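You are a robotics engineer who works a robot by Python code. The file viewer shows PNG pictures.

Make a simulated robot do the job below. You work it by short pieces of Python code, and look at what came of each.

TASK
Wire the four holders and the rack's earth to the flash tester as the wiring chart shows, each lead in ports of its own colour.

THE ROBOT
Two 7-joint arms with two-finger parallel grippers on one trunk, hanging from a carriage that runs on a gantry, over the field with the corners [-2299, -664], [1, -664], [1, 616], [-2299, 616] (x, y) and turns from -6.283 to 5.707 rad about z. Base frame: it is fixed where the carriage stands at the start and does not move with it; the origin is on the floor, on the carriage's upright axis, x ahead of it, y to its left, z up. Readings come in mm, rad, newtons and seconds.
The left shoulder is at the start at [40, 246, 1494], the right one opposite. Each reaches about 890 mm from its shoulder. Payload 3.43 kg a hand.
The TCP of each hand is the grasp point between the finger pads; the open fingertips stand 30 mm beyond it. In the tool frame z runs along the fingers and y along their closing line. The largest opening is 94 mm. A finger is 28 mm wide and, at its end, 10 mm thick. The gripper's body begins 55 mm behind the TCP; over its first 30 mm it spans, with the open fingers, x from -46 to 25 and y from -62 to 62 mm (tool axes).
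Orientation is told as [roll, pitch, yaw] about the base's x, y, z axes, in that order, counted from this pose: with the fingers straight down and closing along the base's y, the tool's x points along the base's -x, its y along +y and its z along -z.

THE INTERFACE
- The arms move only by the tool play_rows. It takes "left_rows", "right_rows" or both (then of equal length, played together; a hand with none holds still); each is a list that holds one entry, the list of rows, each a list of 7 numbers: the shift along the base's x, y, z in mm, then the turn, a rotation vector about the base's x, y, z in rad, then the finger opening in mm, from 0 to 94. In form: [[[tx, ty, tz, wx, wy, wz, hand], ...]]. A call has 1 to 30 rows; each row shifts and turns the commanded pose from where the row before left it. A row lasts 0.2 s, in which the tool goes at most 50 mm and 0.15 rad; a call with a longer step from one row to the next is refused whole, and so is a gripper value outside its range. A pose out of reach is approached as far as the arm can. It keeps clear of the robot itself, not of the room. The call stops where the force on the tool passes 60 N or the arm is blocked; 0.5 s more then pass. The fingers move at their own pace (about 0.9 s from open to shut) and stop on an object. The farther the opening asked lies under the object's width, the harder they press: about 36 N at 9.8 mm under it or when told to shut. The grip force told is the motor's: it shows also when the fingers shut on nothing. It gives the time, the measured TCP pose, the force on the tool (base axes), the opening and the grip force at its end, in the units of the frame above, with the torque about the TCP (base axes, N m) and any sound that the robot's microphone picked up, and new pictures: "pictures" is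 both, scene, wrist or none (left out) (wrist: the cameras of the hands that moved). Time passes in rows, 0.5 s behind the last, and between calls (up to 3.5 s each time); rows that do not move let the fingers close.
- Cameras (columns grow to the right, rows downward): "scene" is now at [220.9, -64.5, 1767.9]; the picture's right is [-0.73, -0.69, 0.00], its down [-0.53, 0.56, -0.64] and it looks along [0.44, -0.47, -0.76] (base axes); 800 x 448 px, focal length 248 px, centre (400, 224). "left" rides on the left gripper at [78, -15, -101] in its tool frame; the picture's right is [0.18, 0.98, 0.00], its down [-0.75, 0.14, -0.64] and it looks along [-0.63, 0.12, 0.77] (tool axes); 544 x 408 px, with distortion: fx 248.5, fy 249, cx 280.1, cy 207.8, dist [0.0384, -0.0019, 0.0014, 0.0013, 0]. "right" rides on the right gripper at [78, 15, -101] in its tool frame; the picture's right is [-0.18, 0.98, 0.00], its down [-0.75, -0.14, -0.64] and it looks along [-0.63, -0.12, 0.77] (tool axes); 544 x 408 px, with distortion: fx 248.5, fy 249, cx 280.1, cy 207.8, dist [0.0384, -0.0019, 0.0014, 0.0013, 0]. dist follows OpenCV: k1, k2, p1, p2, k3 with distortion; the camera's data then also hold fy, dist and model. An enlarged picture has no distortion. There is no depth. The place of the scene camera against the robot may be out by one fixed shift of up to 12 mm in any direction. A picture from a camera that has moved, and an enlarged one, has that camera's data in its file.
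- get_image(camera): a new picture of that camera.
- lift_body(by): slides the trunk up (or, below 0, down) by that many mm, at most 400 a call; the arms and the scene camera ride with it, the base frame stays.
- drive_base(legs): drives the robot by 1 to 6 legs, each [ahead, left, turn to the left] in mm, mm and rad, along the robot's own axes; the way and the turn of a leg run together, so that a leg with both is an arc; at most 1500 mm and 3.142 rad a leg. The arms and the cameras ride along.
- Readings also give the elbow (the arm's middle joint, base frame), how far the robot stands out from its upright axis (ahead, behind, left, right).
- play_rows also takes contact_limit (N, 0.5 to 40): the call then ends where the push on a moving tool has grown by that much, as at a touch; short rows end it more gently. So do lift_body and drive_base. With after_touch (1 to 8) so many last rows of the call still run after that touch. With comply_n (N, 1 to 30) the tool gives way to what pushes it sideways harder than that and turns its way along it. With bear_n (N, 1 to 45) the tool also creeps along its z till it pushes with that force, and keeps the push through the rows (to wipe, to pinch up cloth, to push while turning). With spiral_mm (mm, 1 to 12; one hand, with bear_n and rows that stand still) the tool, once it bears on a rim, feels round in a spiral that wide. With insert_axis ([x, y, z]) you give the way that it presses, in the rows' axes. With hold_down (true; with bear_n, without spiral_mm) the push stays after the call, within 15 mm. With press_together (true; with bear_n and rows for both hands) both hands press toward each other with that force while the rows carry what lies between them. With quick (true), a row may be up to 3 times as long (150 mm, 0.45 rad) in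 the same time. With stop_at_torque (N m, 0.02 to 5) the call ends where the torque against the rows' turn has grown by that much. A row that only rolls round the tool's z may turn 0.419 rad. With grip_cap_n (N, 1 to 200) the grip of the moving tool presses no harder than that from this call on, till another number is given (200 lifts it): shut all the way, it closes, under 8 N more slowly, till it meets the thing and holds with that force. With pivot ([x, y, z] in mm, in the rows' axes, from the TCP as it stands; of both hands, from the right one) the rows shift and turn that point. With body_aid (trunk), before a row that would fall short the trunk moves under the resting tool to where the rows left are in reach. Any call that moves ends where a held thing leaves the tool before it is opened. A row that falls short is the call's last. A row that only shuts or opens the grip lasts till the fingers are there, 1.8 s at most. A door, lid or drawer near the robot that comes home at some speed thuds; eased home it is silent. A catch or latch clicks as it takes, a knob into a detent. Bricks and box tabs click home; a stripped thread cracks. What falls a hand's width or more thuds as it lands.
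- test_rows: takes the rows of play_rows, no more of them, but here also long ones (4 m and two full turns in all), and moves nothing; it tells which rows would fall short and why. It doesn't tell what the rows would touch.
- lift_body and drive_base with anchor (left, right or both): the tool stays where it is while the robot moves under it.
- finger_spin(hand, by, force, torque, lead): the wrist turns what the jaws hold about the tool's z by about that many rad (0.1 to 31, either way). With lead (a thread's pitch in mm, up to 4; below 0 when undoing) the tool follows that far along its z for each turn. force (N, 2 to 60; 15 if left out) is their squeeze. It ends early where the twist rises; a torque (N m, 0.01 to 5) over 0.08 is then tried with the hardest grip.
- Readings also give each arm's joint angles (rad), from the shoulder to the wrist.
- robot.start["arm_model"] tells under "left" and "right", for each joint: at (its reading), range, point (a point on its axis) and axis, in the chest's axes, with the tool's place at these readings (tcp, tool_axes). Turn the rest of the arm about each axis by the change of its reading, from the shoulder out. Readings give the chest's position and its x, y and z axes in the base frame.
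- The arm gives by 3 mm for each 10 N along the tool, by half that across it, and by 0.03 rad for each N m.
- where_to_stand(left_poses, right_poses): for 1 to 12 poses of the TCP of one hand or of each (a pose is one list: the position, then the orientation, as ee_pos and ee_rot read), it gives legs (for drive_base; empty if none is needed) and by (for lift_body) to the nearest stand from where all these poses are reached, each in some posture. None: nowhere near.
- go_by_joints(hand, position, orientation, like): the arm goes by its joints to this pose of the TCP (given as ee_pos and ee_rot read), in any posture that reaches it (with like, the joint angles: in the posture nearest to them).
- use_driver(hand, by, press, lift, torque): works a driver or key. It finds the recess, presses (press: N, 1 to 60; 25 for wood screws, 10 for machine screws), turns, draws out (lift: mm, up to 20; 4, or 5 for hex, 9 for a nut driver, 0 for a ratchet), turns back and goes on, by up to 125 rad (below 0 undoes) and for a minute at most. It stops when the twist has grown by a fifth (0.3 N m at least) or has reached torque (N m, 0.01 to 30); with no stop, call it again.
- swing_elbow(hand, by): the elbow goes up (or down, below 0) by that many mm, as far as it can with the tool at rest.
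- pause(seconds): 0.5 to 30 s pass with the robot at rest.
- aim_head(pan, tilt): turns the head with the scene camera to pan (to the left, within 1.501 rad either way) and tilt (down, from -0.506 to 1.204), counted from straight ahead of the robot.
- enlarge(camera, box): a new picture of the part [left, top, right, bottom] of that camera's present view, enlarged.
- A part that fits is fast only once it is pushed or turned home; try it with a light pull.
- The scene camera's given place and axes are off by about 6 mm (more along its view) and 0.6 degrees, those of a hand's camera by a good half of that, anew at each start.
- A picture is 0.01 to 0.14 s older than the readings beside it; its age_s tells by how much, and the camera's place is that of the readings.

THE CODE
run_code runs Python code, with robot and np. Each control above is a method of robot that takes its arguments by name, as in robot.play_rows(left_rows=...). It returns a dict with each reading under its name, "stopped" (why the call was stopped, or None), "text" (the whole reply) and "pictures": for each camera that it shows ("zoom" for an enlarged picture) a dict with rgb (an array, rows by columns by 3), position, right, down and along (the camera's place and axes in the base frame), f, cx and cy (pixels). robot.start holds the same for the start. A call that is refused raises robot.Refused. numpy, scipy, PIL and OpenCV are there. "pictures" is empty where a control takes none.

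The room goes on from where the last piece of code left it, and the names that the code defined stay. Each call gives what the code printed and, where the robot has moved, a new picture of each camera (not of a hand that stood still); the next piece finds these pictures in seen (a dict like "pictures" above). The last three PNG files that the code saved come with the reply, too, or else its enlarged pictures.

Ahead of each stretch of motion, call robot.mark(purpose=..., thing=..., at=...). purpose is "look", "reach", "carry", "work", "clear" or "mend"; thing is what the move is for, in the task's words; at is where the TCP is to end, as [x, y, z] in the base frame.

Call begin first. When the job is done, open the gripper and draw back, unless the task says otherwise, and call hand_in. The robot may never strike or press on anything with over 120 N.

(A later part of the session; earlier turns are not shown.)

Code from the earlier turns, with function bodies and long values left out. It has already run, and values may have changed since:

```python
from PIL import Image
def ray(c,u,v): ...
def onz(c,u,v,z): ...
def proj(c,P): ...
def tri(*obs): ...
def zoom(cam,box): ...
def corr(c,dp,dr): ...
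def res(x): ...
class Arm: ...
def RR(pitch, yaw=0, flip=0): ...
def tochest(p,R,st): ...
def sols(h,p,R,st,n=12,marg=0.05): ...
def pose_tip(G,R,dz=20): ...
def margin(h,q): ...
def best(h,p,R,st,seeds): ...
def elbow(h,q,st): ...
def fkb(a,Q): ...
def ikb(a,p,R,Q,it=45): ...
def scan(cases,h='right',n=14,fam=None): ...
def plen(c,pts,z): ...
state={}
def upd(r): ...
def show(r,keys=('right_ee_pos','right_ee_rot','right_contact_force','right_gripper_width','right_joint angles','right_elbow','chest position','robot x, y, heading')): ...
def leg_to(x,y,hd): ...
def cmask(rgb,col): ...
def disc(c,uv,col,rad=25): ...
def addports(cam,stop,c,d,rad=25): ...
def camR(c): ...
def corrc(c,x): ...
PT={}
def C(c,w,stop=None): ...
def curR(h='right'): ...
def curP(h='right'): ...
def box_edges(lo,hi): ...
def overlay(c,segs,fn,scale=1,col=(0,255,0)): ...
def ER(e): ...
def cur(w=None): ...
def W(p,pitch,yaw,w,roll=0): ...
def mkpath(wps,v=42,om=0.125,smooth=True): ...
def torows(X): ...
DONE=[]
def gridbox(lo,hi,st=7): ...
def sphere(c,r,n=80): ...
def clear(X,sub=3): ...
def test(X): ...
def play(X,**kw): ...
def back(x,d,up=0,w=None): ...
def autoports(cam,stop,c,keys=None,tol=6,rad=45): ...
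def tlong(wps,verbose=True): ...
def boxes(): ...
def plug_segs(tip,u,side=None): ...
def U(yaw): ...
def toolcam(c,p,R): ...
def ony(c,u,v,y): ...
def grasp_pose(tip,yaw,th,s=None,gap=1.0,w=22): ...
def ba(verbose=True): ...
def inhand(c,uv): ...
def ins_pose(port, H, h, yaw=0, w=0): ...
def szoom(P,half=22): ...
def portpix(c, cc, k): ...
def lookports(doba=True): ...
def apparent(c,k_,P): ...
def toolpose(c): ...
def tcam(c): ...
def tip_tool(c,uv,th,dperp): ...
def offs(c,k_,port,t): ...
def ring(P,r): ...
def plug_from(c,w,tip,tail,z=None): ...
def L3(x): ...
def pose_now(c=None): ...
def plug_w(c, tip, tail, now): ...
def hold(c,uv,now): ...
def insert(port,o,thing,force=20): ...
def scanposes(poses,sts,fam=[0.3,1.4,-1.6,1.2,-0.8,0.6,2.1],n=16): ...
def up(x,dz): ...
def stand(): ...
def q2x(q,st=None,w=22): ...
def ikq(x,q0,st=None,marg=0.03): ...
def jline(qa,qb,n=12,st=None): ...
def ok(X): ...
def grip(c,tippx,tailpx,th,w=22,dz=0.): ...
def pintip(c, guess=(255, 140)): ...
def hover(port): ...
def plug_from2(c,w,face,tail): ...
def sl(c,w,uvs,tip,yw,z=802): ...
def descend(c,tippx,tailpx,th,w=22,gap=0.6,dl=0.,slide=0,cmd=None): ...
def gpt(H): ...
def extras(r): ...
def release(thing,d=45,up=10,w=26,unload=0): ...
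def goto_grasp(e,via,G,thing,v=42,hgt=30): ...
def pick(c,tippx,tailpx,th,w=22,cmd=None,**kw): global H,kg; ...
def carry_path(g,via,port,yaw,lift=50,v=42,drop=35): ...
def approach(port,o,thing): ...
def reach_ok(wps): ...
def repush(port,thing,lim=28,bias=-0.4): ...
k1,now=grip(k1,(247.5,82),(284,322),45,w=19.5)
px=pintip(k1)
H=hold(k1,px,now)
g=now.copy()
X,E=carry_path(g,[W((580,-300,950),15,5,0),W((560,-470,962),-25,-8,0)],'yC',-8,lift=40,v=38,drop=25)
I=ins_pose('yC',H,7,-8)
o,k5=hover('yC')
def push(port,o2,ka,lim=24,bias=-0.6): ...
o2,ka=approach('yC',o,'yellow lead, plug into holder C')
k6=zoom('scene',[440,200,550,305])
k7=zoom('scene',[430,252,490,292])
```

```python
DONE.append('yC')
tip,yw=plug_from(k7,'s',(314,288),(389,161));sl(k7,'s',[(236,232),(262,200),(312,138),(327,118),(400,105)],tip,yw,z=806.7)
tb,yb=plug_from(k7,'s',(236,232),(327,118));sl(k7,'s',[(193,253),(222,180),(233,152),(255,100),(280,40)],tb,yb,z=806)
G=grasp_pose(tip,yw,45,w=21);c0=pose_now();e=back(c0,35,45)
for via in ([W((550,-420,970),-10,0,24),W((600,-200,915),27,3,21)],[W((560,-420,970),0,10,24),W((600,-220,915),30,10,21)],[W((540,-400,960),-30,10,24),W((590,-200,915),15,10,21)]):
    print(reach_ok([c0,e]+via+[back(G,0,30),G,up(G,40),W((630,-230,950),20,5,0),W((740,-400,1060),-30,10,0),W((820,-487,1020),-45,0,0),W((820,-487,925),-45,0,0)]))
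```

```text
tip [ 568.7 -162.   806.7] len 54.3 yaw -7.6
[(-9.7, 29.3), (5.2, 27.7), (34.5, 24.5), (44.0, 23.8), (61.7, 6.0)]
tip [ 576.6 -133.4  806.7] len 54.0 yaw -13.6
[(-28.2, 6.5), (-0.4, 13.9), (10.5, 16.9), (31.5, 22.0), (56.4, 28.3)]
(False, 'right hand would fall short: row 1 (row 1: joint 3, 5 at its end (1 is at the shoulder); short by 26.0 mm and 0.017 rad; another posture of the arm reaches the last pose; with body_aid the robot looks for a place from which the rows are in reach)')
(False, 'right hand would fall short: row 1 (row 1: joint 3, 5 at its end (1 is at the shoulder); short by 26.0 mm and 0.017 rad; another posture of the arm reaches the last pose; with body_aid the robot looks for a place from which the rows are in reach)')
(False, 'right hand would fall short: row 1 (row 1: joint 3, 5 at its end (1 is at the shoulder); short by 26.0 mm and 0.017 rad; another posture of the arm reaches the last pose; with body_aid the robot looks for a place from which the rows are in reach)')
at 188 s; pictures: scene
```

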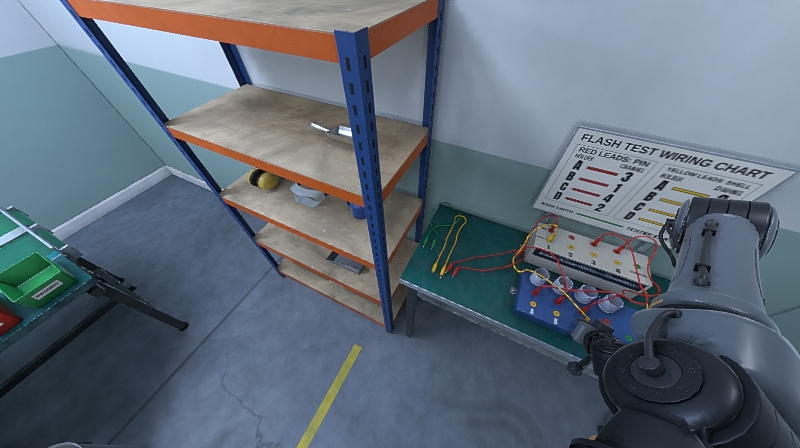

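```python
via=[W((550,-420,970),-10,0,24),W((600,-200,915),27,3,21)]
for dx,dz,pt,yy in [(-22,30,-38,-8),(-25,35,-32,-8),(-25,35,-38,-15),(-25,25,-45,-15),(-20,20,-45,-8),(-28,45,-25,-10)]:
    e=W(c0[:3]+dx*U(-8)+[0,0,dz],pt,yy,26)
    print(dx,dz,pt,yy,reach_ok([c0,e,W((535,-530,965),-20,-8,24)]+via+[back(G,0,30),G,up(G,40),W((630,-230,950),20,5,0),W((740,-400,1060),-30,10,0),W((820,-487,1020),-45,0,0),W((820,-487,925),-45,0,0)])[1][:110],clear(mkpath([np.r_[c0[:6],26],e],v=15)))
```

```text
-22 30 -38 -8 every row is in reach {('fing', 'rack'): 5.0, ('fing', 'plug_yC'): 3.8}
-25 35 -32 -8 every row is in reach {('fing', 'rack'): 5.0, ('fing', 'plug_yC'): 3.9}
-25 35 -38 -15 every row is in reach {('fing', 'rack'): 5.0, ('fing', 'plug_yC'): 3.9}
-25 25 -45 -15 every row is in reach {('fing', 'rack'): 5.0, ('fing', 'plug_yC'): 3.9}
-20 20 -45 -8 every row is in reach {('fing', 'rack'): 5.0, ('fing', 'plug_yC'): 3.9}
-28 45 -25 -10 every row is in reach {('fing', 'rack'): 5.0, ('fing', 'plug_yC'): 3.9}
at 188 s; pictures: scene
```

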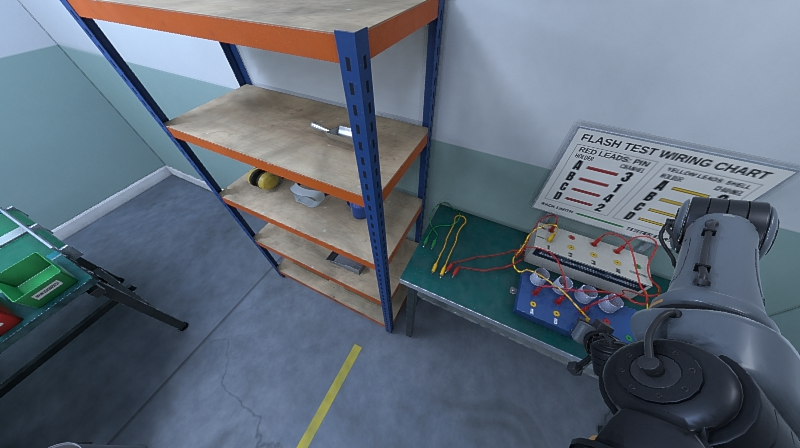

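```python
def release2(thing,dx=-25,dz=35,dp=13,w=26):
    c0=pose_now();c0[6]=w;e=c0.copy();e[:3]+=dx*U(np.degrees(c0[5]))+[0,0,dz];e[4]+=np.radians(dp);X=mkpath([c0,e],v=22);assert ok(X)
    robot.mark(purpose='clear',thing=thing,at=L3(e))
    r=play([[0,0,0,0,0,0,w]]+torows(X));n=pose_now();e[:6]+=0.4*(n[:6]-e[:6])
    Image.fromarray(robot.get_image(camera='right')['pictures']['right']['rgb']).save('v0.png');return e
e=release2('yellow lead, plug in holder C')
G=grasp_pose(tip,yw,45,w=19.5);G0=G.copy();G0[:3]-=6*U(yw)
X,k1,k5=goto_grasp(e,[W((535,-490,965),-15,-5,24),W((600,-200,915),27,3,21)],G0,'last red lead, first plug')
```

```text
stopped: None {'ee_pos': [524.1, -550.1, 907.0], 'ee_rot': [0.005, -0.559, -0.14], 'contact_force': [-0.1, -0.6, -0.1], 'gripper_width': 25.7, 'joint angles': [0.368, 1.901, -2.246, 2.313, 0.709, -0.864, 2.391], 'elbow': [541.2, -557.8, 1394.3], 'chest position': [-2.8, -377.3, 1321.6], 'robot x, y, heading': [-5.1, -374.4, 1.264]}
rows 15 {('fing', 'plug_yC'): 19.7}
every row is in reach
stopped: None {'ee_pos': [611.5, -166.2, 862.3], 'ee_rot': [0.004, 0.787, -0.124], 'contact_force': [0.1, 0.7, 0.9], 'gripper_width': 20.0, 'joint angles': [1.148, 0.86, -2.135, 0.515, -1.326, 1.285, 2.471], 'elbow': [535.4, -280.5, 1204.4], 'chest position': [-4.6, -375.8, 1321.6], 'robot x, y, heading': [-5.1, -374.4, 1.264]}
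  off [0.6 1.4 0.3] [0.   0.   0.01]
at 194 s; pictures: scene, right, v0.png, v1.png, v2.png
```

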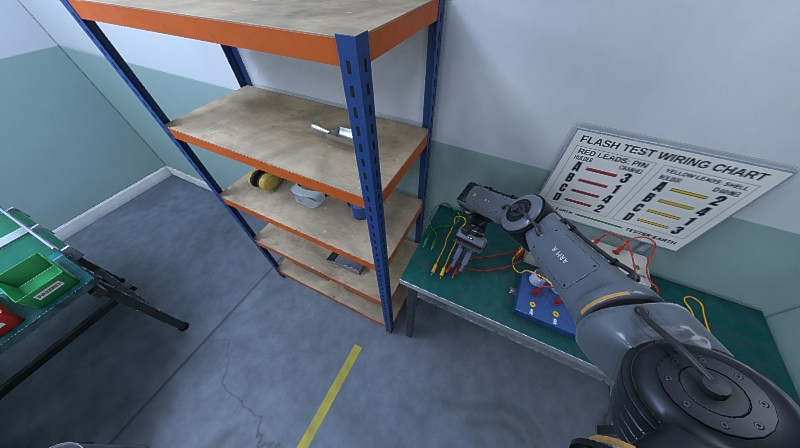

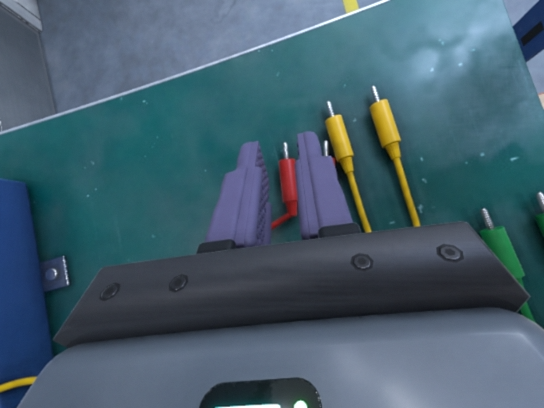

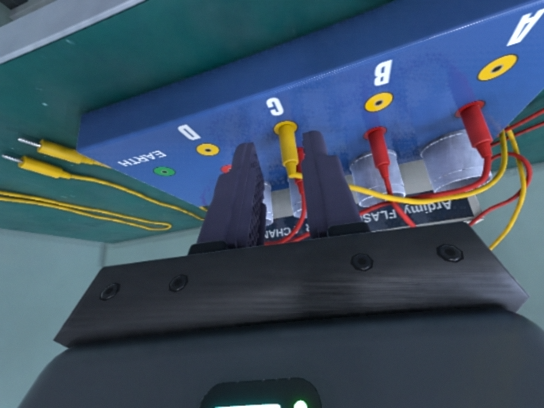

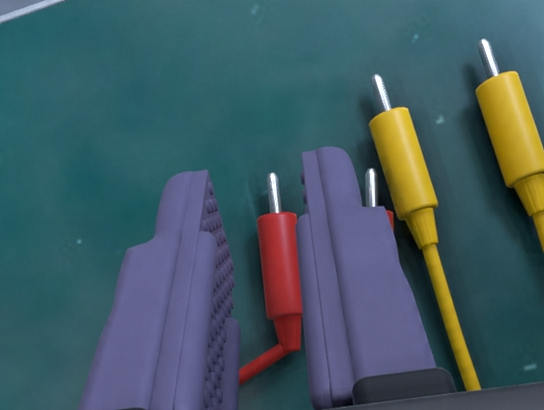

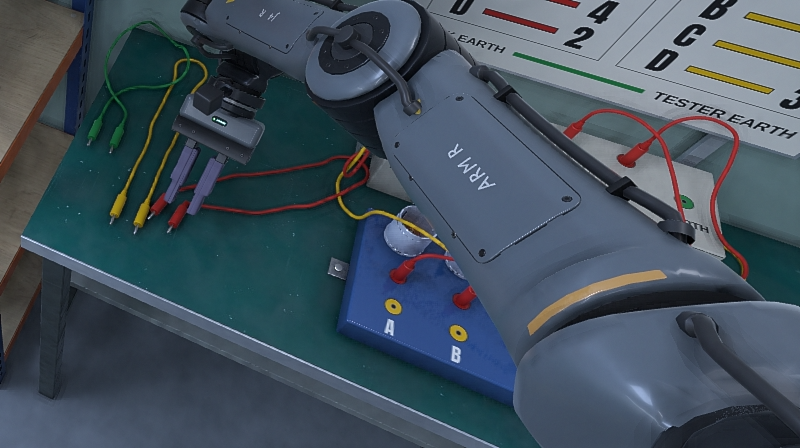

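```python
G,k1=descend(k1,(272,173),(290,349),45,w=19.5,gap=0.8,dl=-1.0,slide=6,cmd=X[-1]);now=pose_now(k1);print(now-G)
```

```text
tip [ 568.9 -160.4  806.7] len 52.8 yaw -9.2
every row is in reach {('fing', 'bench'): 0.8}
stopped: None {'ee_pos': [615.2, -168.4, 830.6], 'ee_rot': [-0.004, 0.794, -0.158], 'contact_force': [-0.5, -0.7, -0.2], 'gripper_width': 20.0, 'joint angles': [1.07, 0.815, -2.192, 0.442, -1.1, 1.391, 2.653], 'elbow': [526.3, -281.3, 1184.7], 'chest position': [-4.6, -375.9, 1321.1], 'robot x, y, heading': [-5.1, -374.4, 1.264]}
  off [-1.4  0.8 -1.2] [-0.    0.01  0.  ]
[-1.53  0.56 -1.5  -0.    0.01  0.    0.5 ]
at 195 s; pictures: scene, right, 464_zoom.png
```

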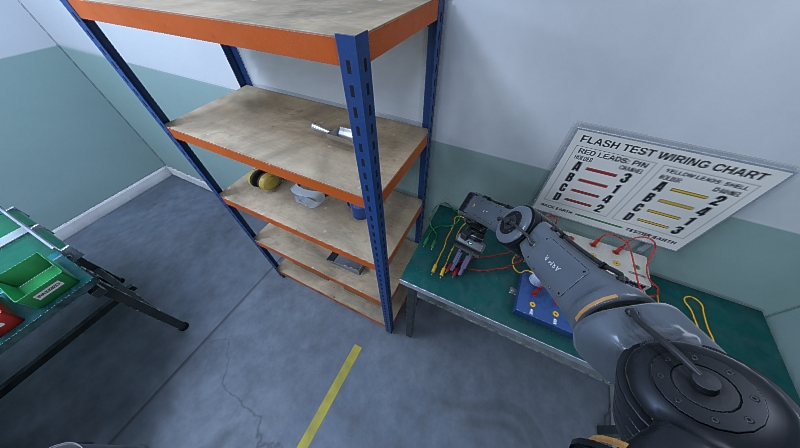

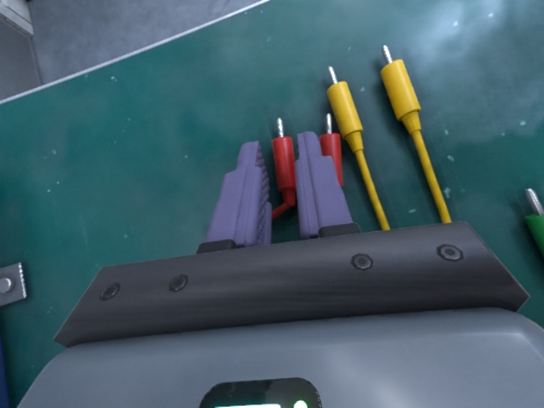

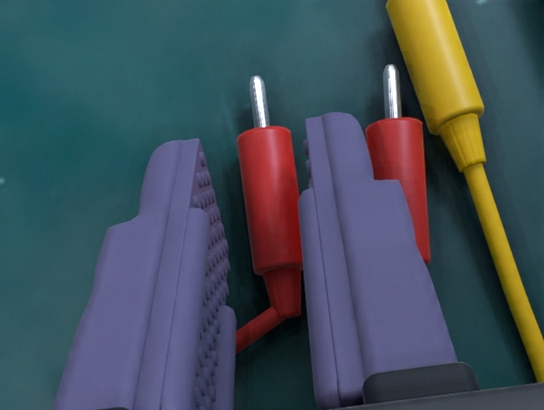

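```python
k1,now=grip(k1,(255,76),(288,316),45,w=19.5);px=pintip(k1);H=hold(k1,px,now);g=now.copy();g[6]=0;kg=k1
X,E=carry_path(g,[W((630,-230,955),20,5,0),W((735,-400,1060),-30,10,0),W((805,-480,1035),-45,6,0)],'r2',6,lift=40,v=38,drop=30)
def sgrip(H): return (RR(H['th'])@(np.array([-14,0,30])-H['t']))[0]-13.7
if ok(X) and 22<sgrip(H)<27:
    robot.mark(purpose='carry',thing='last red lead, plug for tester channel 2',at=L3(E))
    r=play(X);o,k5=hover('r2');Image.fromarray(kg['rgb']).save('v2.png')
```

```text
tip [ 568.5 -160.3  806.7] len 53.1 yaw -8.8
corr [ 1.44  0.9   1.29  0.   -0.01  0.01 -0.5 ]
stopped: None {'ee_pos': [617.0, -167.8, 831.1], 'ee_rot': [-0.002, 0.793, -0.156], 'contact_force': [0.1, -0.4, -0.5], 'gripper_width': 10.5, 'joint angles': [1.072, 0.813, -2.199, 0.438, -1.091, 1.398, 2.66], 'elbow': [526.4, -278.9, 1185.3], 'chest position': [-4.5, -375.9, 1321.1], 'robot x, y, heading': [-5.1, -374.4, 1.264]}
t [16.5  0.1 52.3] s 23.6 th 45.4
end {('fing', 'tester'): 3.9}
test: every row is in reach
rows 22 clear {('fing', 'bench'): 0.6}
stopped: None {'ee_pos': [820.5, -492.5, 952.8], 'ee_rot': [-0.001, -0.784, 0.107], 'contact_force': [-0.4, -0.5, 0.0], 'gripper_width': 10.5, 'joint angles': [1.401, 2.178, -2.119, 1.7, -0.215, -0.435, 2.079], 'elbow': [474.4, -663.2, 1331.4], 'chest position': [-4.2, -377.2, 1317.3], 'robot x, y, heading': [-5.1, -374.4, 1.264]}
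  off [-0.4 -2.2 -2.6] [-0.   -0.01  0.  ]
ports seen {'r2': ([0.9, 1.6], 1.0), 'y2': ([1.4, 2.4], 1.0), 'y3': ([1.6, 3.1], 1.03)}
[-0.22 -0.42 -0.1   0.1  -0.18  0.2 ] offset [ 0.24  1.52 -5.5 ] tip px [257.2  186.98]
at 201 s; pictures: scene, right, v0.png, v1.png, v2.png
```

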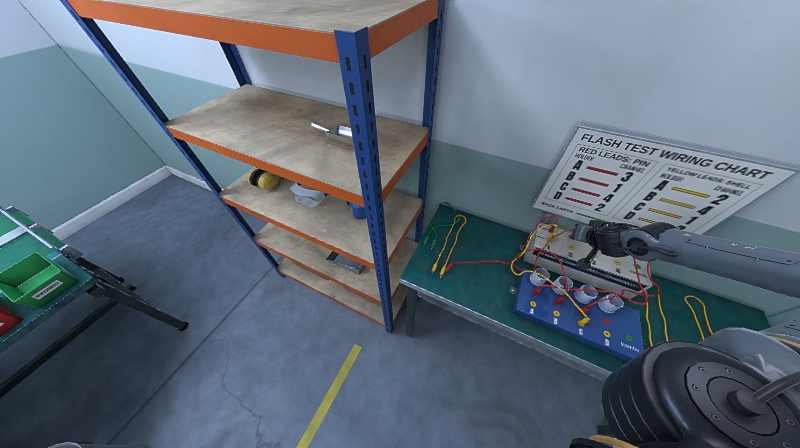

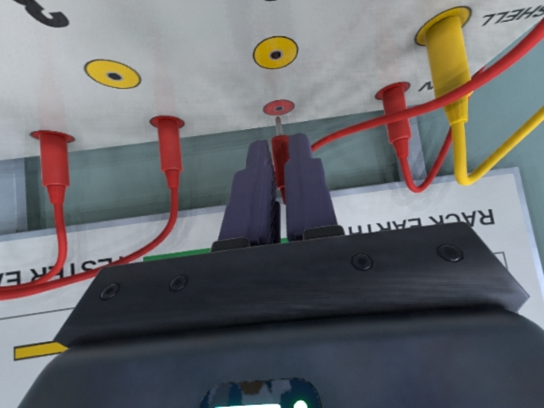

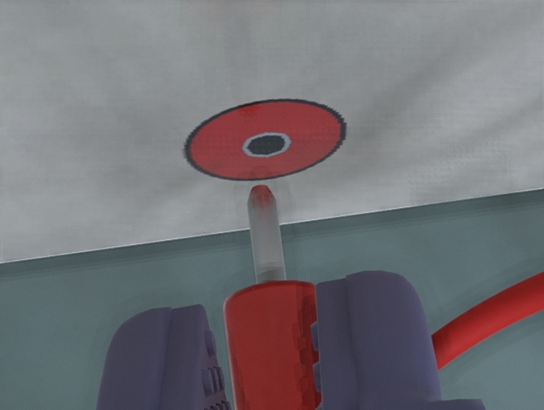

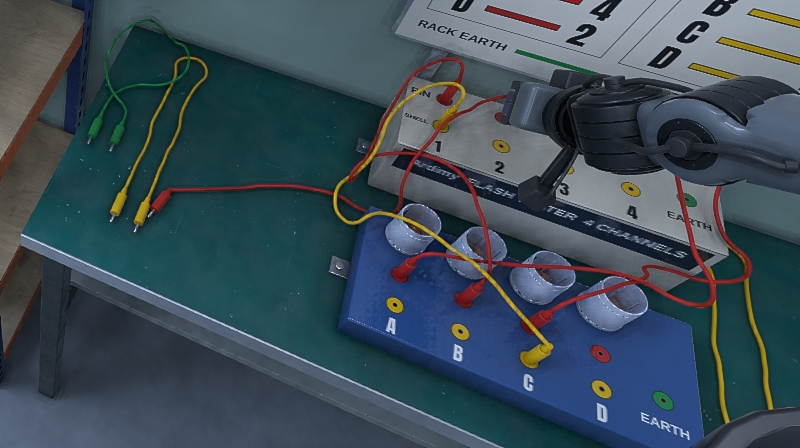

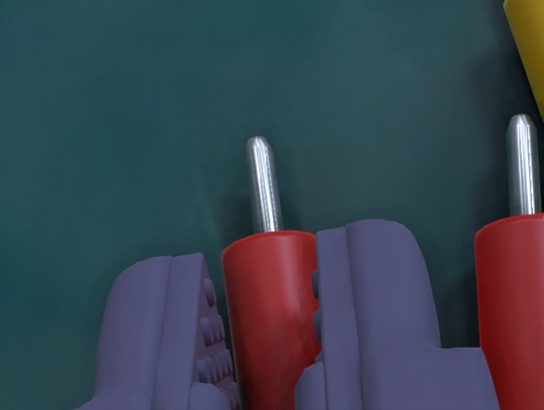

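```python
H['t'][1]+=0.35;o[1]-=0.35
o2,ka=approach('r2',o,'last red lead, plug into tester channel 2')
if np.linalg.norm(o2[:2])<1.2: r=push('r2',o2,ka)
k6=zoom('scene',[440,200,550,305]);k7=zoom('scene',[425,252,475,287]);Image.fromarray(k6['rgb']).save('v1.png');Image.fromarray(k7['rgb']).save('v2.png')
```

```text
stopped: None {'ee_pos': [819.5, -489.5, 950.5], 'ee_rot': [-0.001, -0.784, 0.107], 'contact_force': [0.5, 0.2, 0.3], 'gripper_width': 10.5, 'joint angles': [1.407, 2.173, -2.131, 1.696, -0.206, -0.438, 2.08], 'elbow': [470.6, -661.7, 1328.7], 'chest position': [-4.2, -377.2, 1317.3], 'robot x, y, heading': [-5.1, -374.4, 1.264]}
ports seen {'r2': ([2.1, 0.4], 0.99), 'y2': ([2.8, 0.1], 1.03), 'y3': ([1.7, 0.9], 1.05)}
offset now [ 1.1  0.  -2. ]
stopped: stopped in row 12 (right hand): the force on the tool changed by as much as was asked; the commanded pose now lies on the row's line, as far along as the tool got {'ee_pos': [820.6, -489.4, 934.9], 'ee_rot': [0.001, -0.794, 0.105], 'contact_force': [1.0, 0.9, 2.1], 'gripper_width': 10.5, 'joint angles': [1.426, 2.143, -2.199, 1.669, -0.145, -0.445, 2.082], 'elbow': [480.0, -656.2, 1323.2], 'chest position': [-3.9, -377.2, 1317.0], 'robot x, y, heading': [-5.0, -374.4, 1.264]}
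['heard: snap']
tip - port [  0.7   0.8 -12.8]
at 205 s; pictures: scene, right, v0.png, v1.png, v2.png
```

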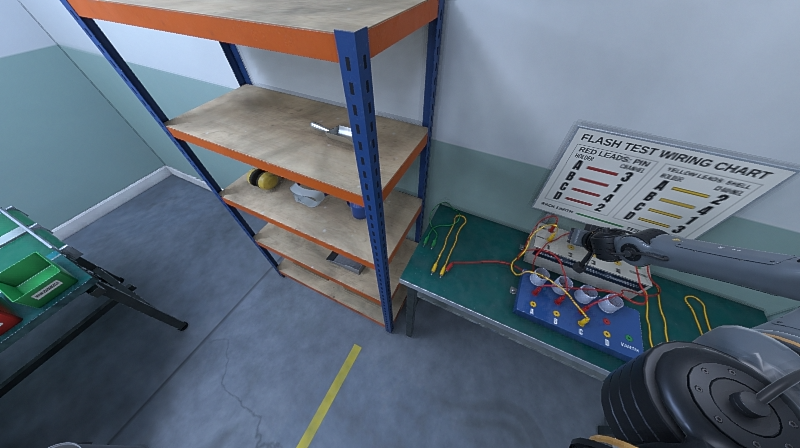

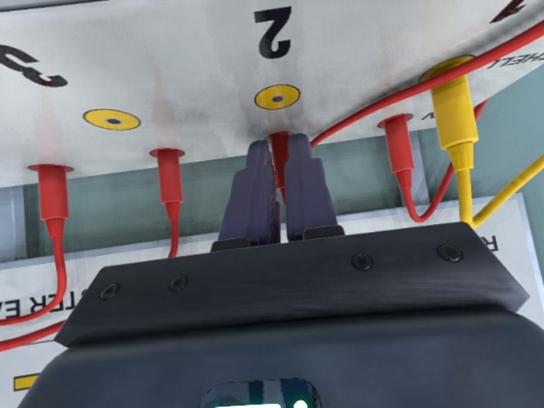

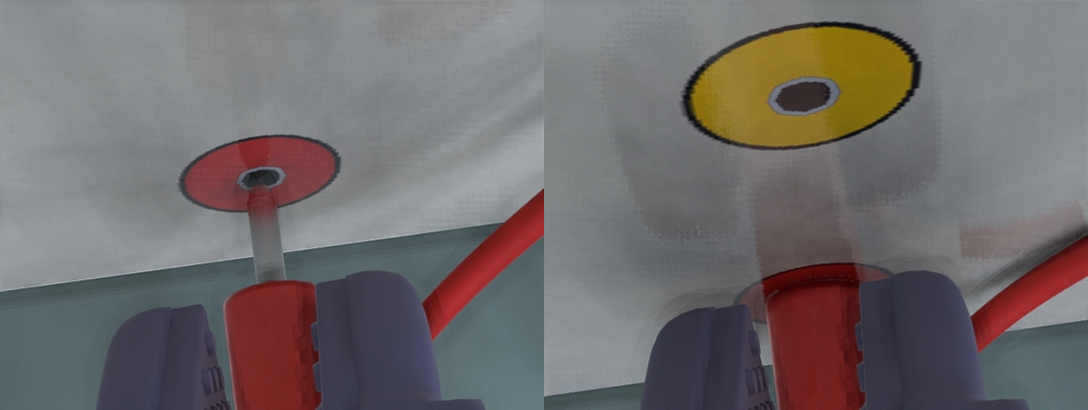

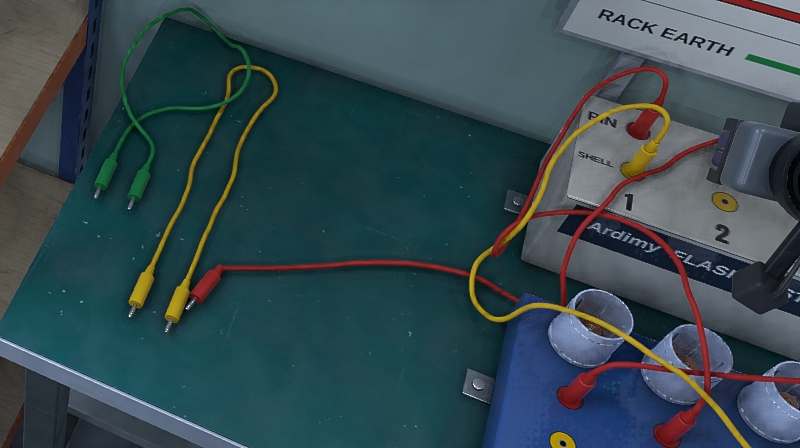

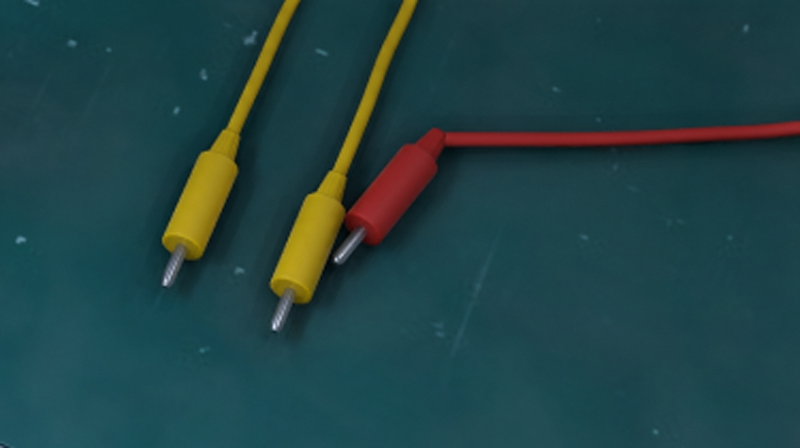

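```python
DONE.append('r2')
tip,yw=plug_from(k7,'s',(337,263),(440,132));sl(k7,'s',[(288,295),(324,205),(337,173),(356,132),(385,62)],tip,yw,z=806)
G=grasp_pose(tip,yw,45,w=19.5);c0=pose_now();e=back(c0,45,40)
for via in ([W((690,-380,1050),-15,10,24),W((605,-180,915),27,3,21)],[W((680,-350,1040),-5,15,24),W((600,-180,905),22,0,21)]):
    print(reach_ok([c0,e]+via+[back(G,0,30),G,up(G,40),W((600,-200,920),25,3,0)]))
    for yy in(-20,-8):
        I=ins_pose('rD',H,7,yy)
        print('  ',yy,reach_ok([c0,e]+via+[back(G,0,30),G,up(G,40),W((600,-200,920),25,3,0),W((600,-380,1000),5,0,0),W((595,-580,990),-25,yy,0),up(I,30),up(I,-35)])[1][:120])
```

```text
tip [ 576.8 -132.6  806.7] len 54.0 yaw -13.2
[(-30.2, 5.2), (-0.2, 12.9), (10.8, 15.7), (25.6, 18.8), (50.8, 25.0)]
(True, 'every row is in reach')
   -20 every row is in reach
   -8 every row is in reach
(True, 'every row is in reach')
   -20 every row is in reach
   -8 every row is in reach
at 205 s; pictures: scene
```

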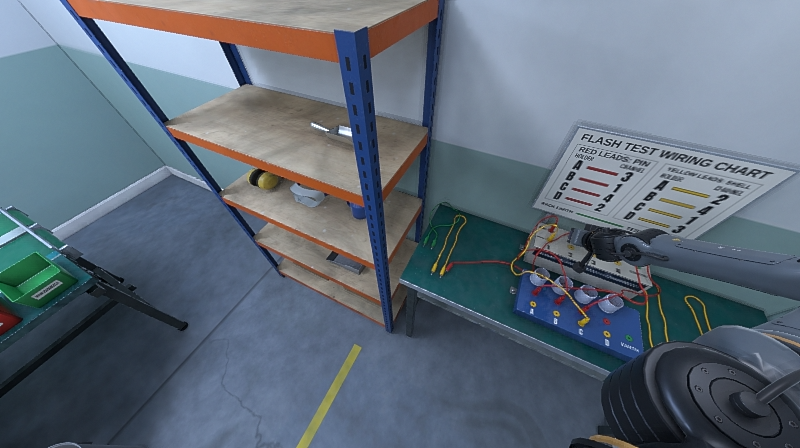

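```python
e=release('last red lead, plug in tester channel 2',45,40)
Image.fromarray(robot.get_image(camera='right')['pictures']['right']['rgb']).save('v0.png')
G=grasp_pose(tip,yw,45,w=18);G0=G.copy();G0[:3]+=5*U(yw)
X,k1,k5=goto_grasp(e,[W((680,-350,1040),-5,15,24),W((605,-180,910),24,0,18)],G0,'last red lead, other plug',hgt=26)
```

```text
stopped: None {'ee_pos': [788.3, -494.2, 1005.6], 'ee_rot': [-0.003, -0.785, 0.105], 'contact_force': [0.5, 0.1, 0.4], 'gripper_width': 26.4, 'joint angles': [1.314, 2.321, -1.951, 1.892, -0.323, -0.473, 2.1], 'elbow': [436.9, -688.5, 1356.9], 'chest position': [-4.2, -377.2, 1317.3], 'robot x, y, heading': [-5.1, -374.4, 1.264]}
rows 17 {}
every row is in reach
stopped: None {'ee_pos': [629.1, -142.4, 859.1], 'ee_rot': [0.005, 0.797, -0.225], 'contact_force': [-0.6, 1.1, -0.6], 'gripper_width': 18.0, 'joint angles': [1.143, 0.827, -2.206, 0.443, -1.11, 1.415, 2.73], 'elbow': [532.4, -277.4, 1197.4], 'chest position': [-4.2, -375.9, 1318.8], 'robot x, y, heading': [-5.1, -374.4, 1.264]}
  off [0.2 2.3 1.1] [0.01 0.01 0.01]
at 211 s; pictures: scene, right, v0.png, v1.png, v2.png
```

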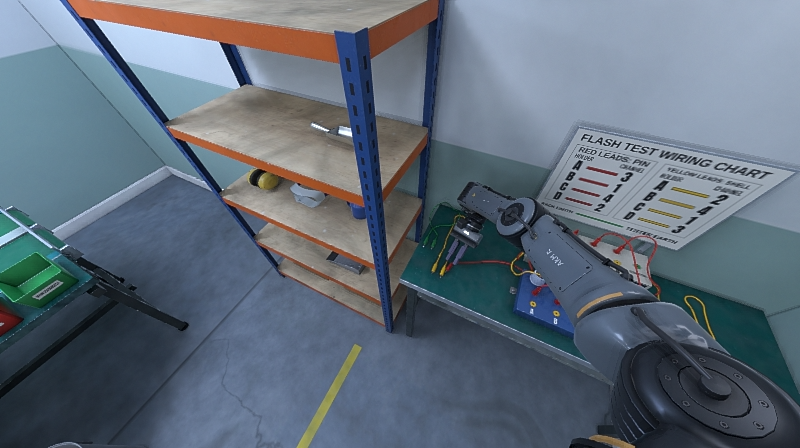

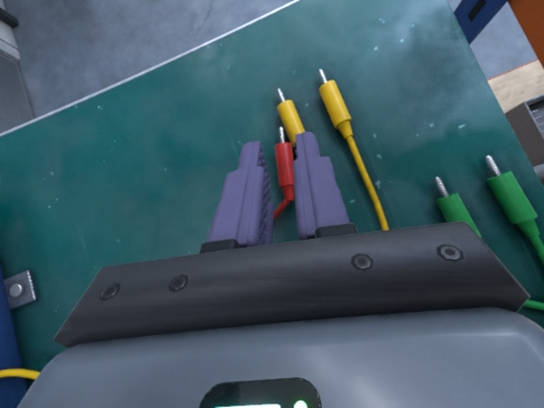

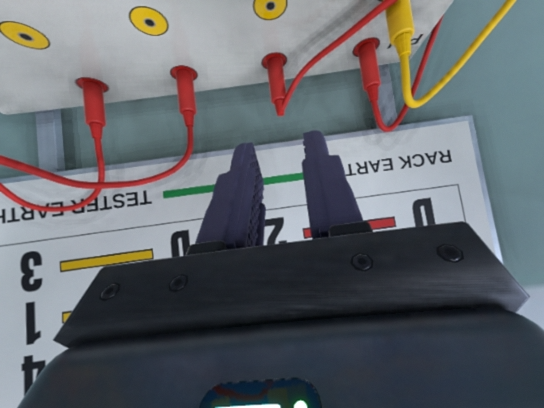

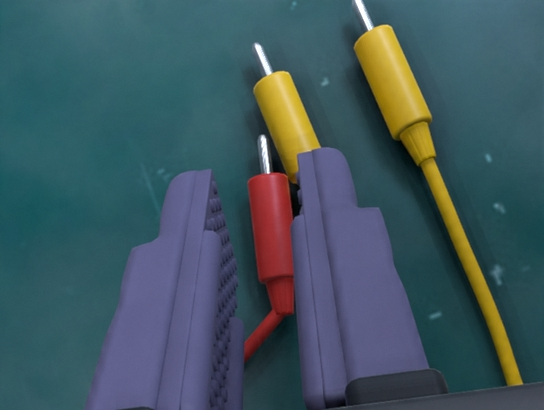

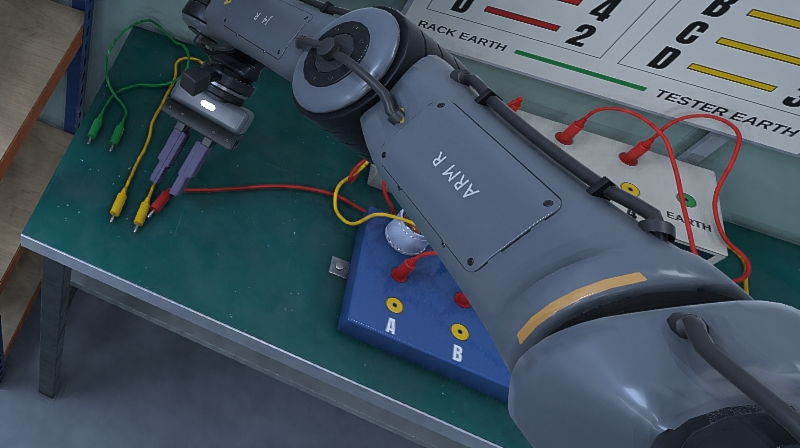

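```python
G,k1=descend(k1,(262,136),(285,314),45,w=18,gap=1.0,dl=-1.4,slide=-5,cmd=X[-1]);now=pose_now(k1);print(now-G)
```

```text
tip [ 576.8 -131.1  806.7] len 53.1 yaw -13.4
every row is in reach {('fing', 'bench'): 1.0}
stopped: None {'ee_pos': [622.5, -144.4, 830.6], 'ee_rot': [-0.006, 0.791, -0.243], 'contact_force': [-0.4, 0.4, -0.3], 'gripper_width': 18.0, 'joint angles': [1.065, 0.791, -2.159, 0.386, -1.037, 1.41, 2.787], 'elbow': [519.5, -273.2, 1178.1], 'chest position': [-4.1, -376.0, 1318.7], 'robot x, y, heading': [-5.1, -374.4, 1.264]}
  off [-1.2 -0.7 -1.4] [-0.01  0.01 -0.01]
[-1.53 -0.87 -1.17 -0.01  0.01 -0.01  0.  ]
at 213 s; pictures: scene, right, 506_zoom.png
```

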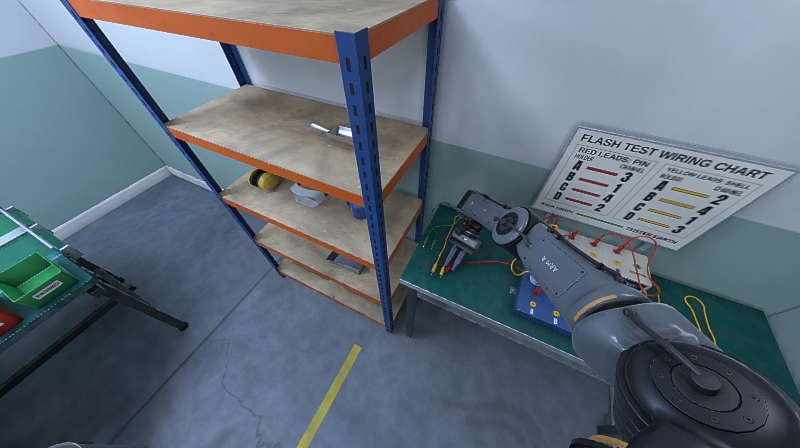

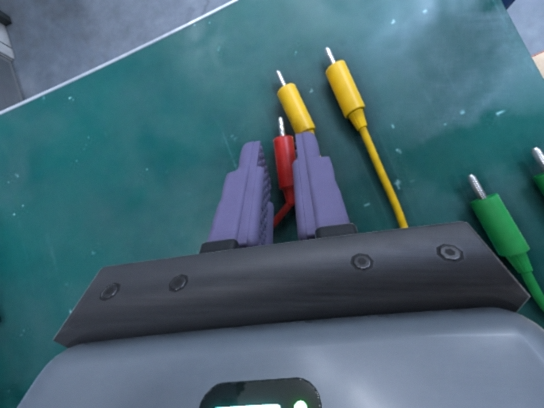

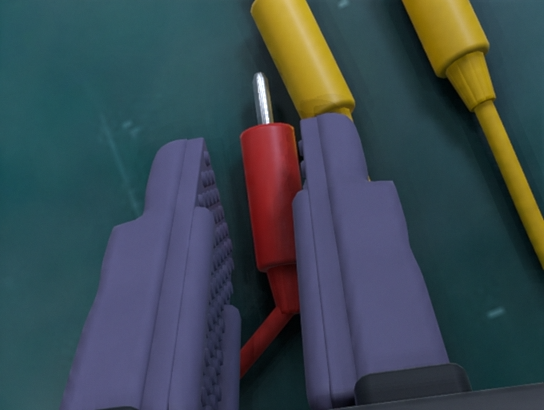

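```python
k1,now=grip(k1,(258,73),(289,313),45,w=18);px=pintip(k1);H=hold(k1,px,now);g=now.copy();g[6]=0;kg=k1
X,E=carry_path(g,[W((605,-200,925),25,3,0),W((610,-380,1005),5,0,0),W((600,-580,995),-25,-10,0)],'rD',-10,lift=40,v=36,drop=30)
if ok(X) and 22<sgrip(H)<27:
    robot.mark(purpose='carry',thing='last red lead, plug for holder D',at=L3(E))
    SB=[440,195,680,375]
    r=play(X);o,k5=hover('rD');Image.fromarray(kg['rgb']).save('v2.png')
```

```text
tip [ 576.  -131.6  806.7] len 53.1 yaw -14.1
corr [ 0.96  1.17  0.77  0.01 -0.01 -0.    0.  ]
stopped: None {'ee_pos': [623.4, -143.0, 832.6], 'ee_rot': [-0.005, 0.792, -0.243], 'contact_force': [-0.1, -1.0, 3.3], 'gripper_width': 10.6, 'joint angles': [1.065, 0.787, -2.176, 0.379, -1.012, 1.426, 2.81], 'elbow': [519.5, -273.2, 1178.1], 'chest position': [-4.0, -376.0, 1318.8], 'robot x, y, heading': [-5.1, -374.4, 1.264]}
t [27.2  5.8 64.8] s 40.0 th 45.4
end {}
test: right hand would fall short: row 22, 23 (row 22: joint 2, 3 at its end (1 is at the shoulder); short by 10.0 mm and 0.017 rad; another posture of the arm reaches the last pose; with body_aid the robot looks for a place from which the rows are in reach)
rows 24 clear {('fing', 'bench'): 1.9}
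at 214 s; pictures: scene, right, 509_zoom.png
```

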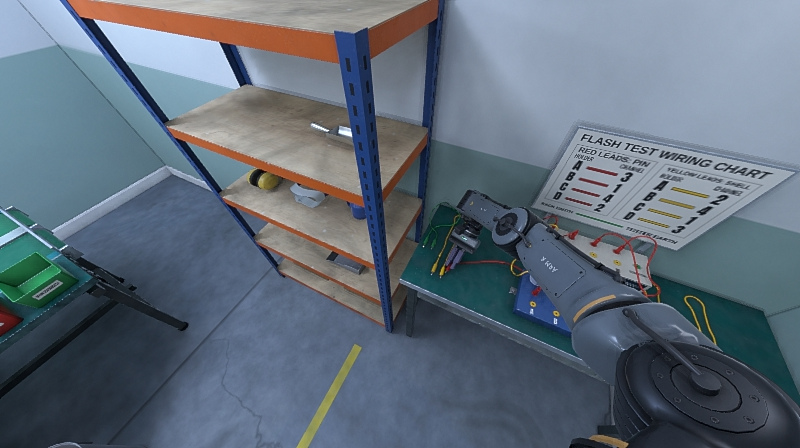

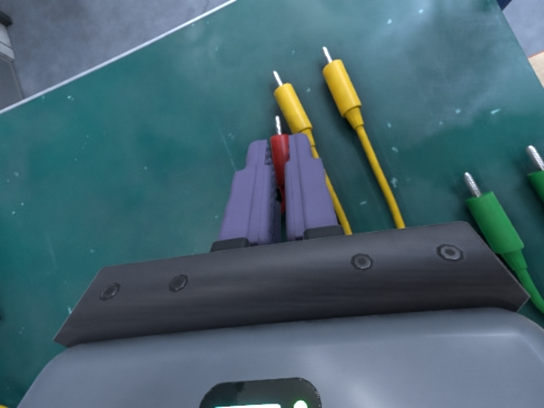

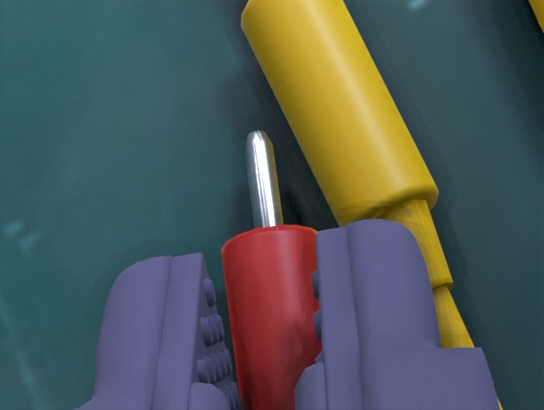

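```python
now[2]=831.2;H=hold(kg,(257,131),now);g=now.copy();g[6]=0
for yy in(-10,-20):
    X,E=carry_path(g,[W((605,-200,925),25,3,0),W((610,-380,1005),5,0,0),W((600,-580,990),-25,yy,0)],'rD',yy,lift=40,v=36,drop=28)
    if ok(X): break
print(yy,reach_ok(list(X[::2])+[up(X[-1],-33)]))
```

```text
t [17.1  0.2 52.2] s 24.0 th 45.4
end {('fing', 'rack'): 4.3, ('fing', 'holderD'): 18.7}
test: right hand would fall short: row 22, 23 (row 22: joint 2, 3 at its end (1 is at the shoulder); short by 16.0 mm and 0.035 rad; another posture of the arm reaches the last pose; with body_aid the robot looks for a place from which the rows are in reach)
rows 24 clear {('fing', 'bench'): 0.2, ('fing', 'holderD'): 18.7}
end {('body', 'plug_yC'): 19.3, ('fing', 'rack'): 4.3, ('fing', 'holderD'): 16.1, ('fing', 'plug_yC'): 19.3}
test: every row is in reach
rows 24 clear {('fing', 'bench'): 0.2, ('fing', 'holderD'): 16.1}
-20 (True, 'every row is in reach')
at 214 s; pictures: scene
```

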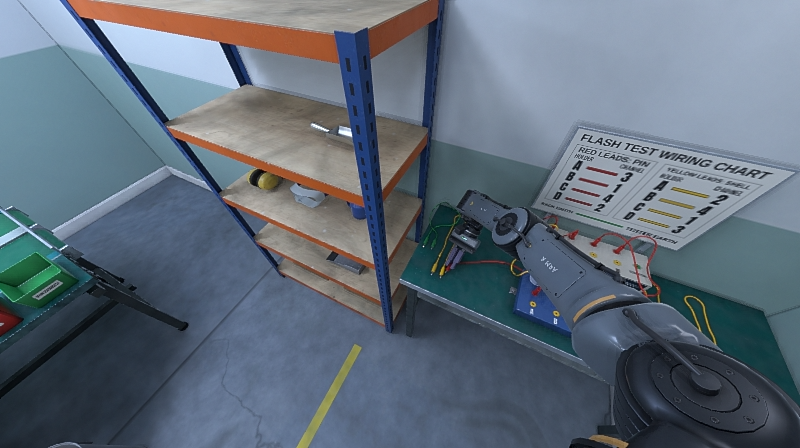

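```python
robot.mark(purpose='carry',thing='last red lead, plug for holder D',at=L3(E))
SB=[440,195,680,375]
r=play(X);o,k5=hover('rD')
```

```text
stopped: None {'ee_pos': [594.4, -615.1, 892.6], 'ee_rot': [-0.001, -0.784, -0.344], 'contact_force': [0.2, 1.1, -0.3], 'gripper_width': 10.5, 'joint angles': [0.658, 1.904, -2.445, 2.1, 0.536, -0.997, 2.653], 'elbow': [532.5, -581.1, 1375.5], 'chest position': [-4.6, -377.2, 1317.2], 'robot x, y, heading': [-5.1, -374.4, 1.264]}
  off [0.7 0.3 0.8] [-0.   -0.01  0.01]
ports seen {'gR': ([-4.2, -0.9], 0.98), 'rD': ([-3.0, -1.1], 1.01), 'yD': ([-4.0, -1.9], 1.06)}
[ 0.71  0.09  0.48 -0.07  0.47  0.14] offset [-0.9  -0.24 -7.55] tip px [256.96 182.09]
at 219 s; pictures: scene, right, v0.png, v1.png
```

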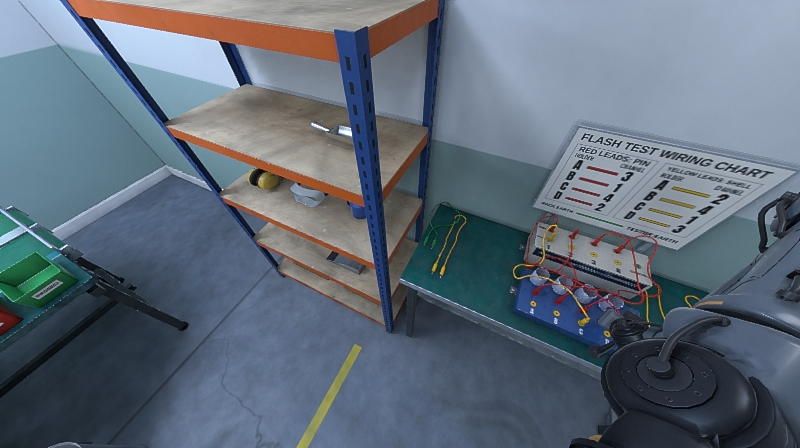

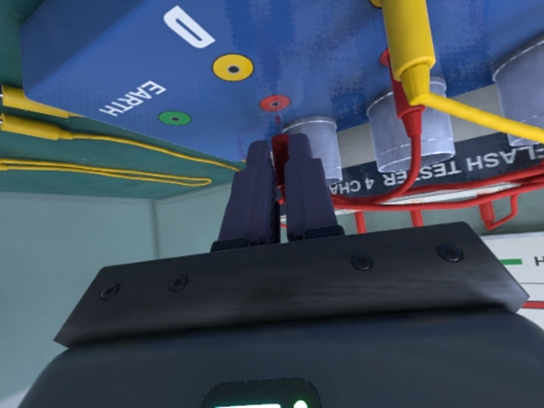

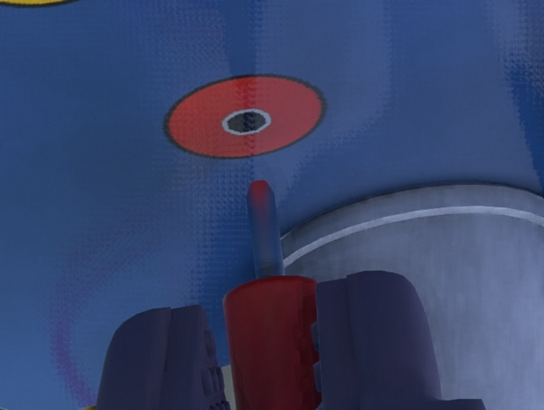

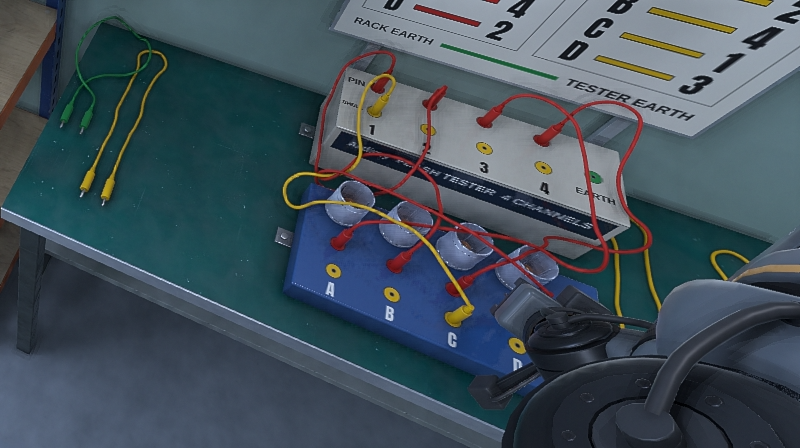

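```python
H['t'][1]+=0.35;o[:2]-=0.35*U(70)[:2]
o2,ka=approach('rD',o,'last red lead, plug into holder D')
if np.linalg.norm(o2[:2])<1.2: r=push('rD',o2,ka)
k6=zoom('scene',[510,205,660,325]);k7=zoom('scene',[545,222,605,272]);Image.fromarray(k6['rgb']).save('v1.png');Image.fromarray(k7['rgb']).save('v2.png')
```

```text
stopped: None {'ee_pos': [593.8, -616.9, 886.9], 'ee_rot': [0.0, -0.785, -0.344], 'contact_force': [0.3, -0.7, -0.7], 'gripper_width': 10.5, 'joint angles': [0.609, 1.854, -2.426, 2.079, 0.548, -1.011, 2.697], 'elbow': [542.3, -572.2, 1363.5], 'chest position': [-4.1, -375.8, 1318.6], 'robot x, y, heading': [-5.1, -374.4, 1.264]}
ports seen {'gR': ([-0.5, 1.9], 0.94), 'yD': ([-0.7, 2.7], 1.01)}
offset now [-0.9  0.8 -1.4]
stopped: stopped in row 6 (right hand): the force on the tool changed by as much as was asked; the commanded pose now lies on the row's line, as far along as the tool got {'ee_pos': [594.9, -615.4, 882.5], 'ee_rot': [0.005, -0.795, -0.351], 'contact_force': [1.0, -0.2, 0.4], 'gripper_width': 10.6, 'joint angles': [0.435, 1.82, -2.293, 2.084, 0.565, -1.035, 2.751], 'elbow': [545.3, -557.9, 1358.9], 'chest position': [-3.0, -376.2, 1312.1], 'robot x, y, heading': [-5.1, -374.4, 1.264]}
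[]
tip - port [ 1.8 -0.3 -1.8]
at 222 s; pictures: scene, right, v0.png, v1.png, v2.png
```

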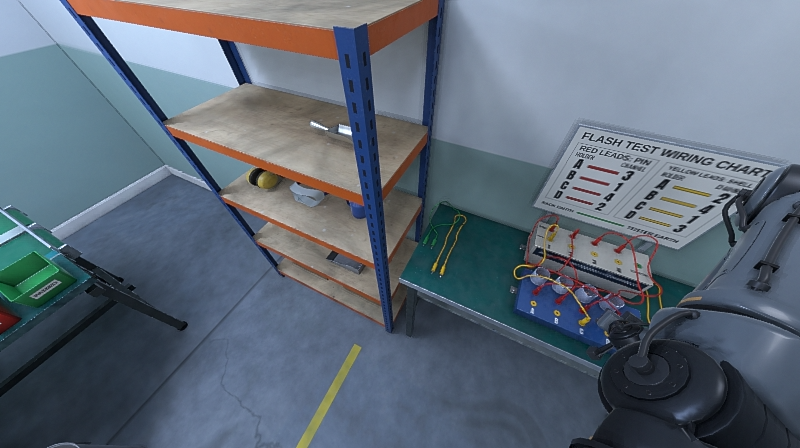

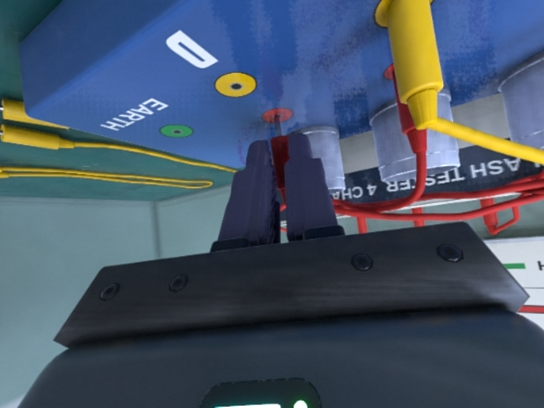

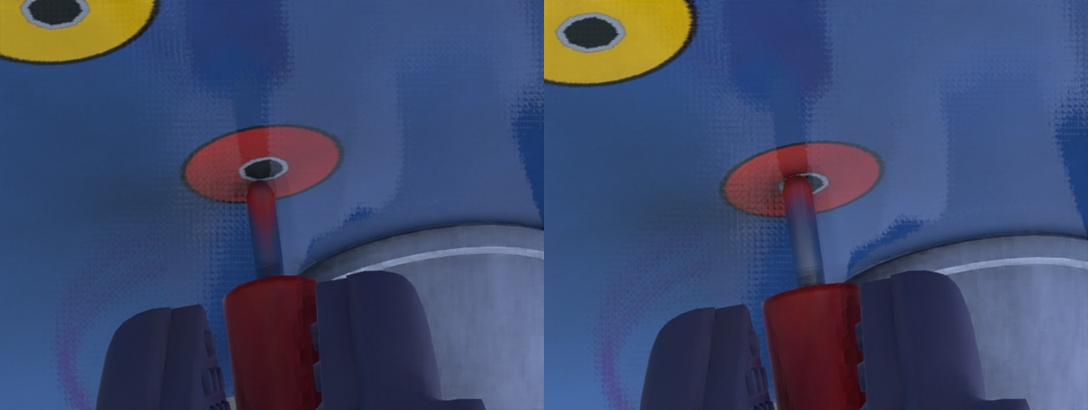

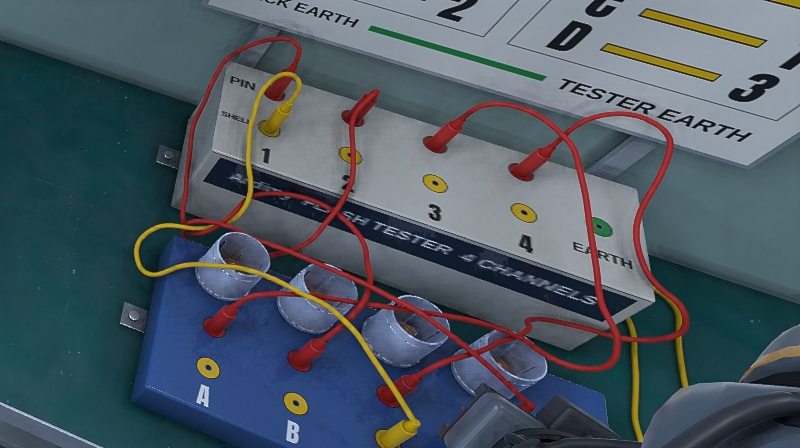

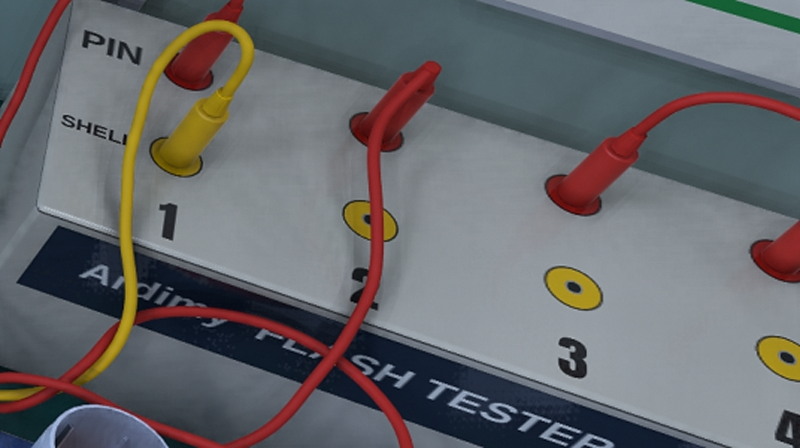

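```python
kz=zoom('right',[255,100,300,140]);Image.fromarray(kz['rgb']).resize((1088,820),Image.BICUBIC).save('v0.png')
k_,pc=lookports();print('grip offset',offs(pc,k_,'rD',gpt(H)),'tip offset (old model)',offs(pc,k_,'rD',H['t']))
```

```text
ports seen {'gR': ([-3.2, -2.9], 0.98), 'yD': ([-3.7, -4.5], 1.06)}
grip offset [ -1.31   0.43 -36.44] tip offset (old model) [-1.97  0.57  0.85]
at 222 s; pictures: v0.png
```

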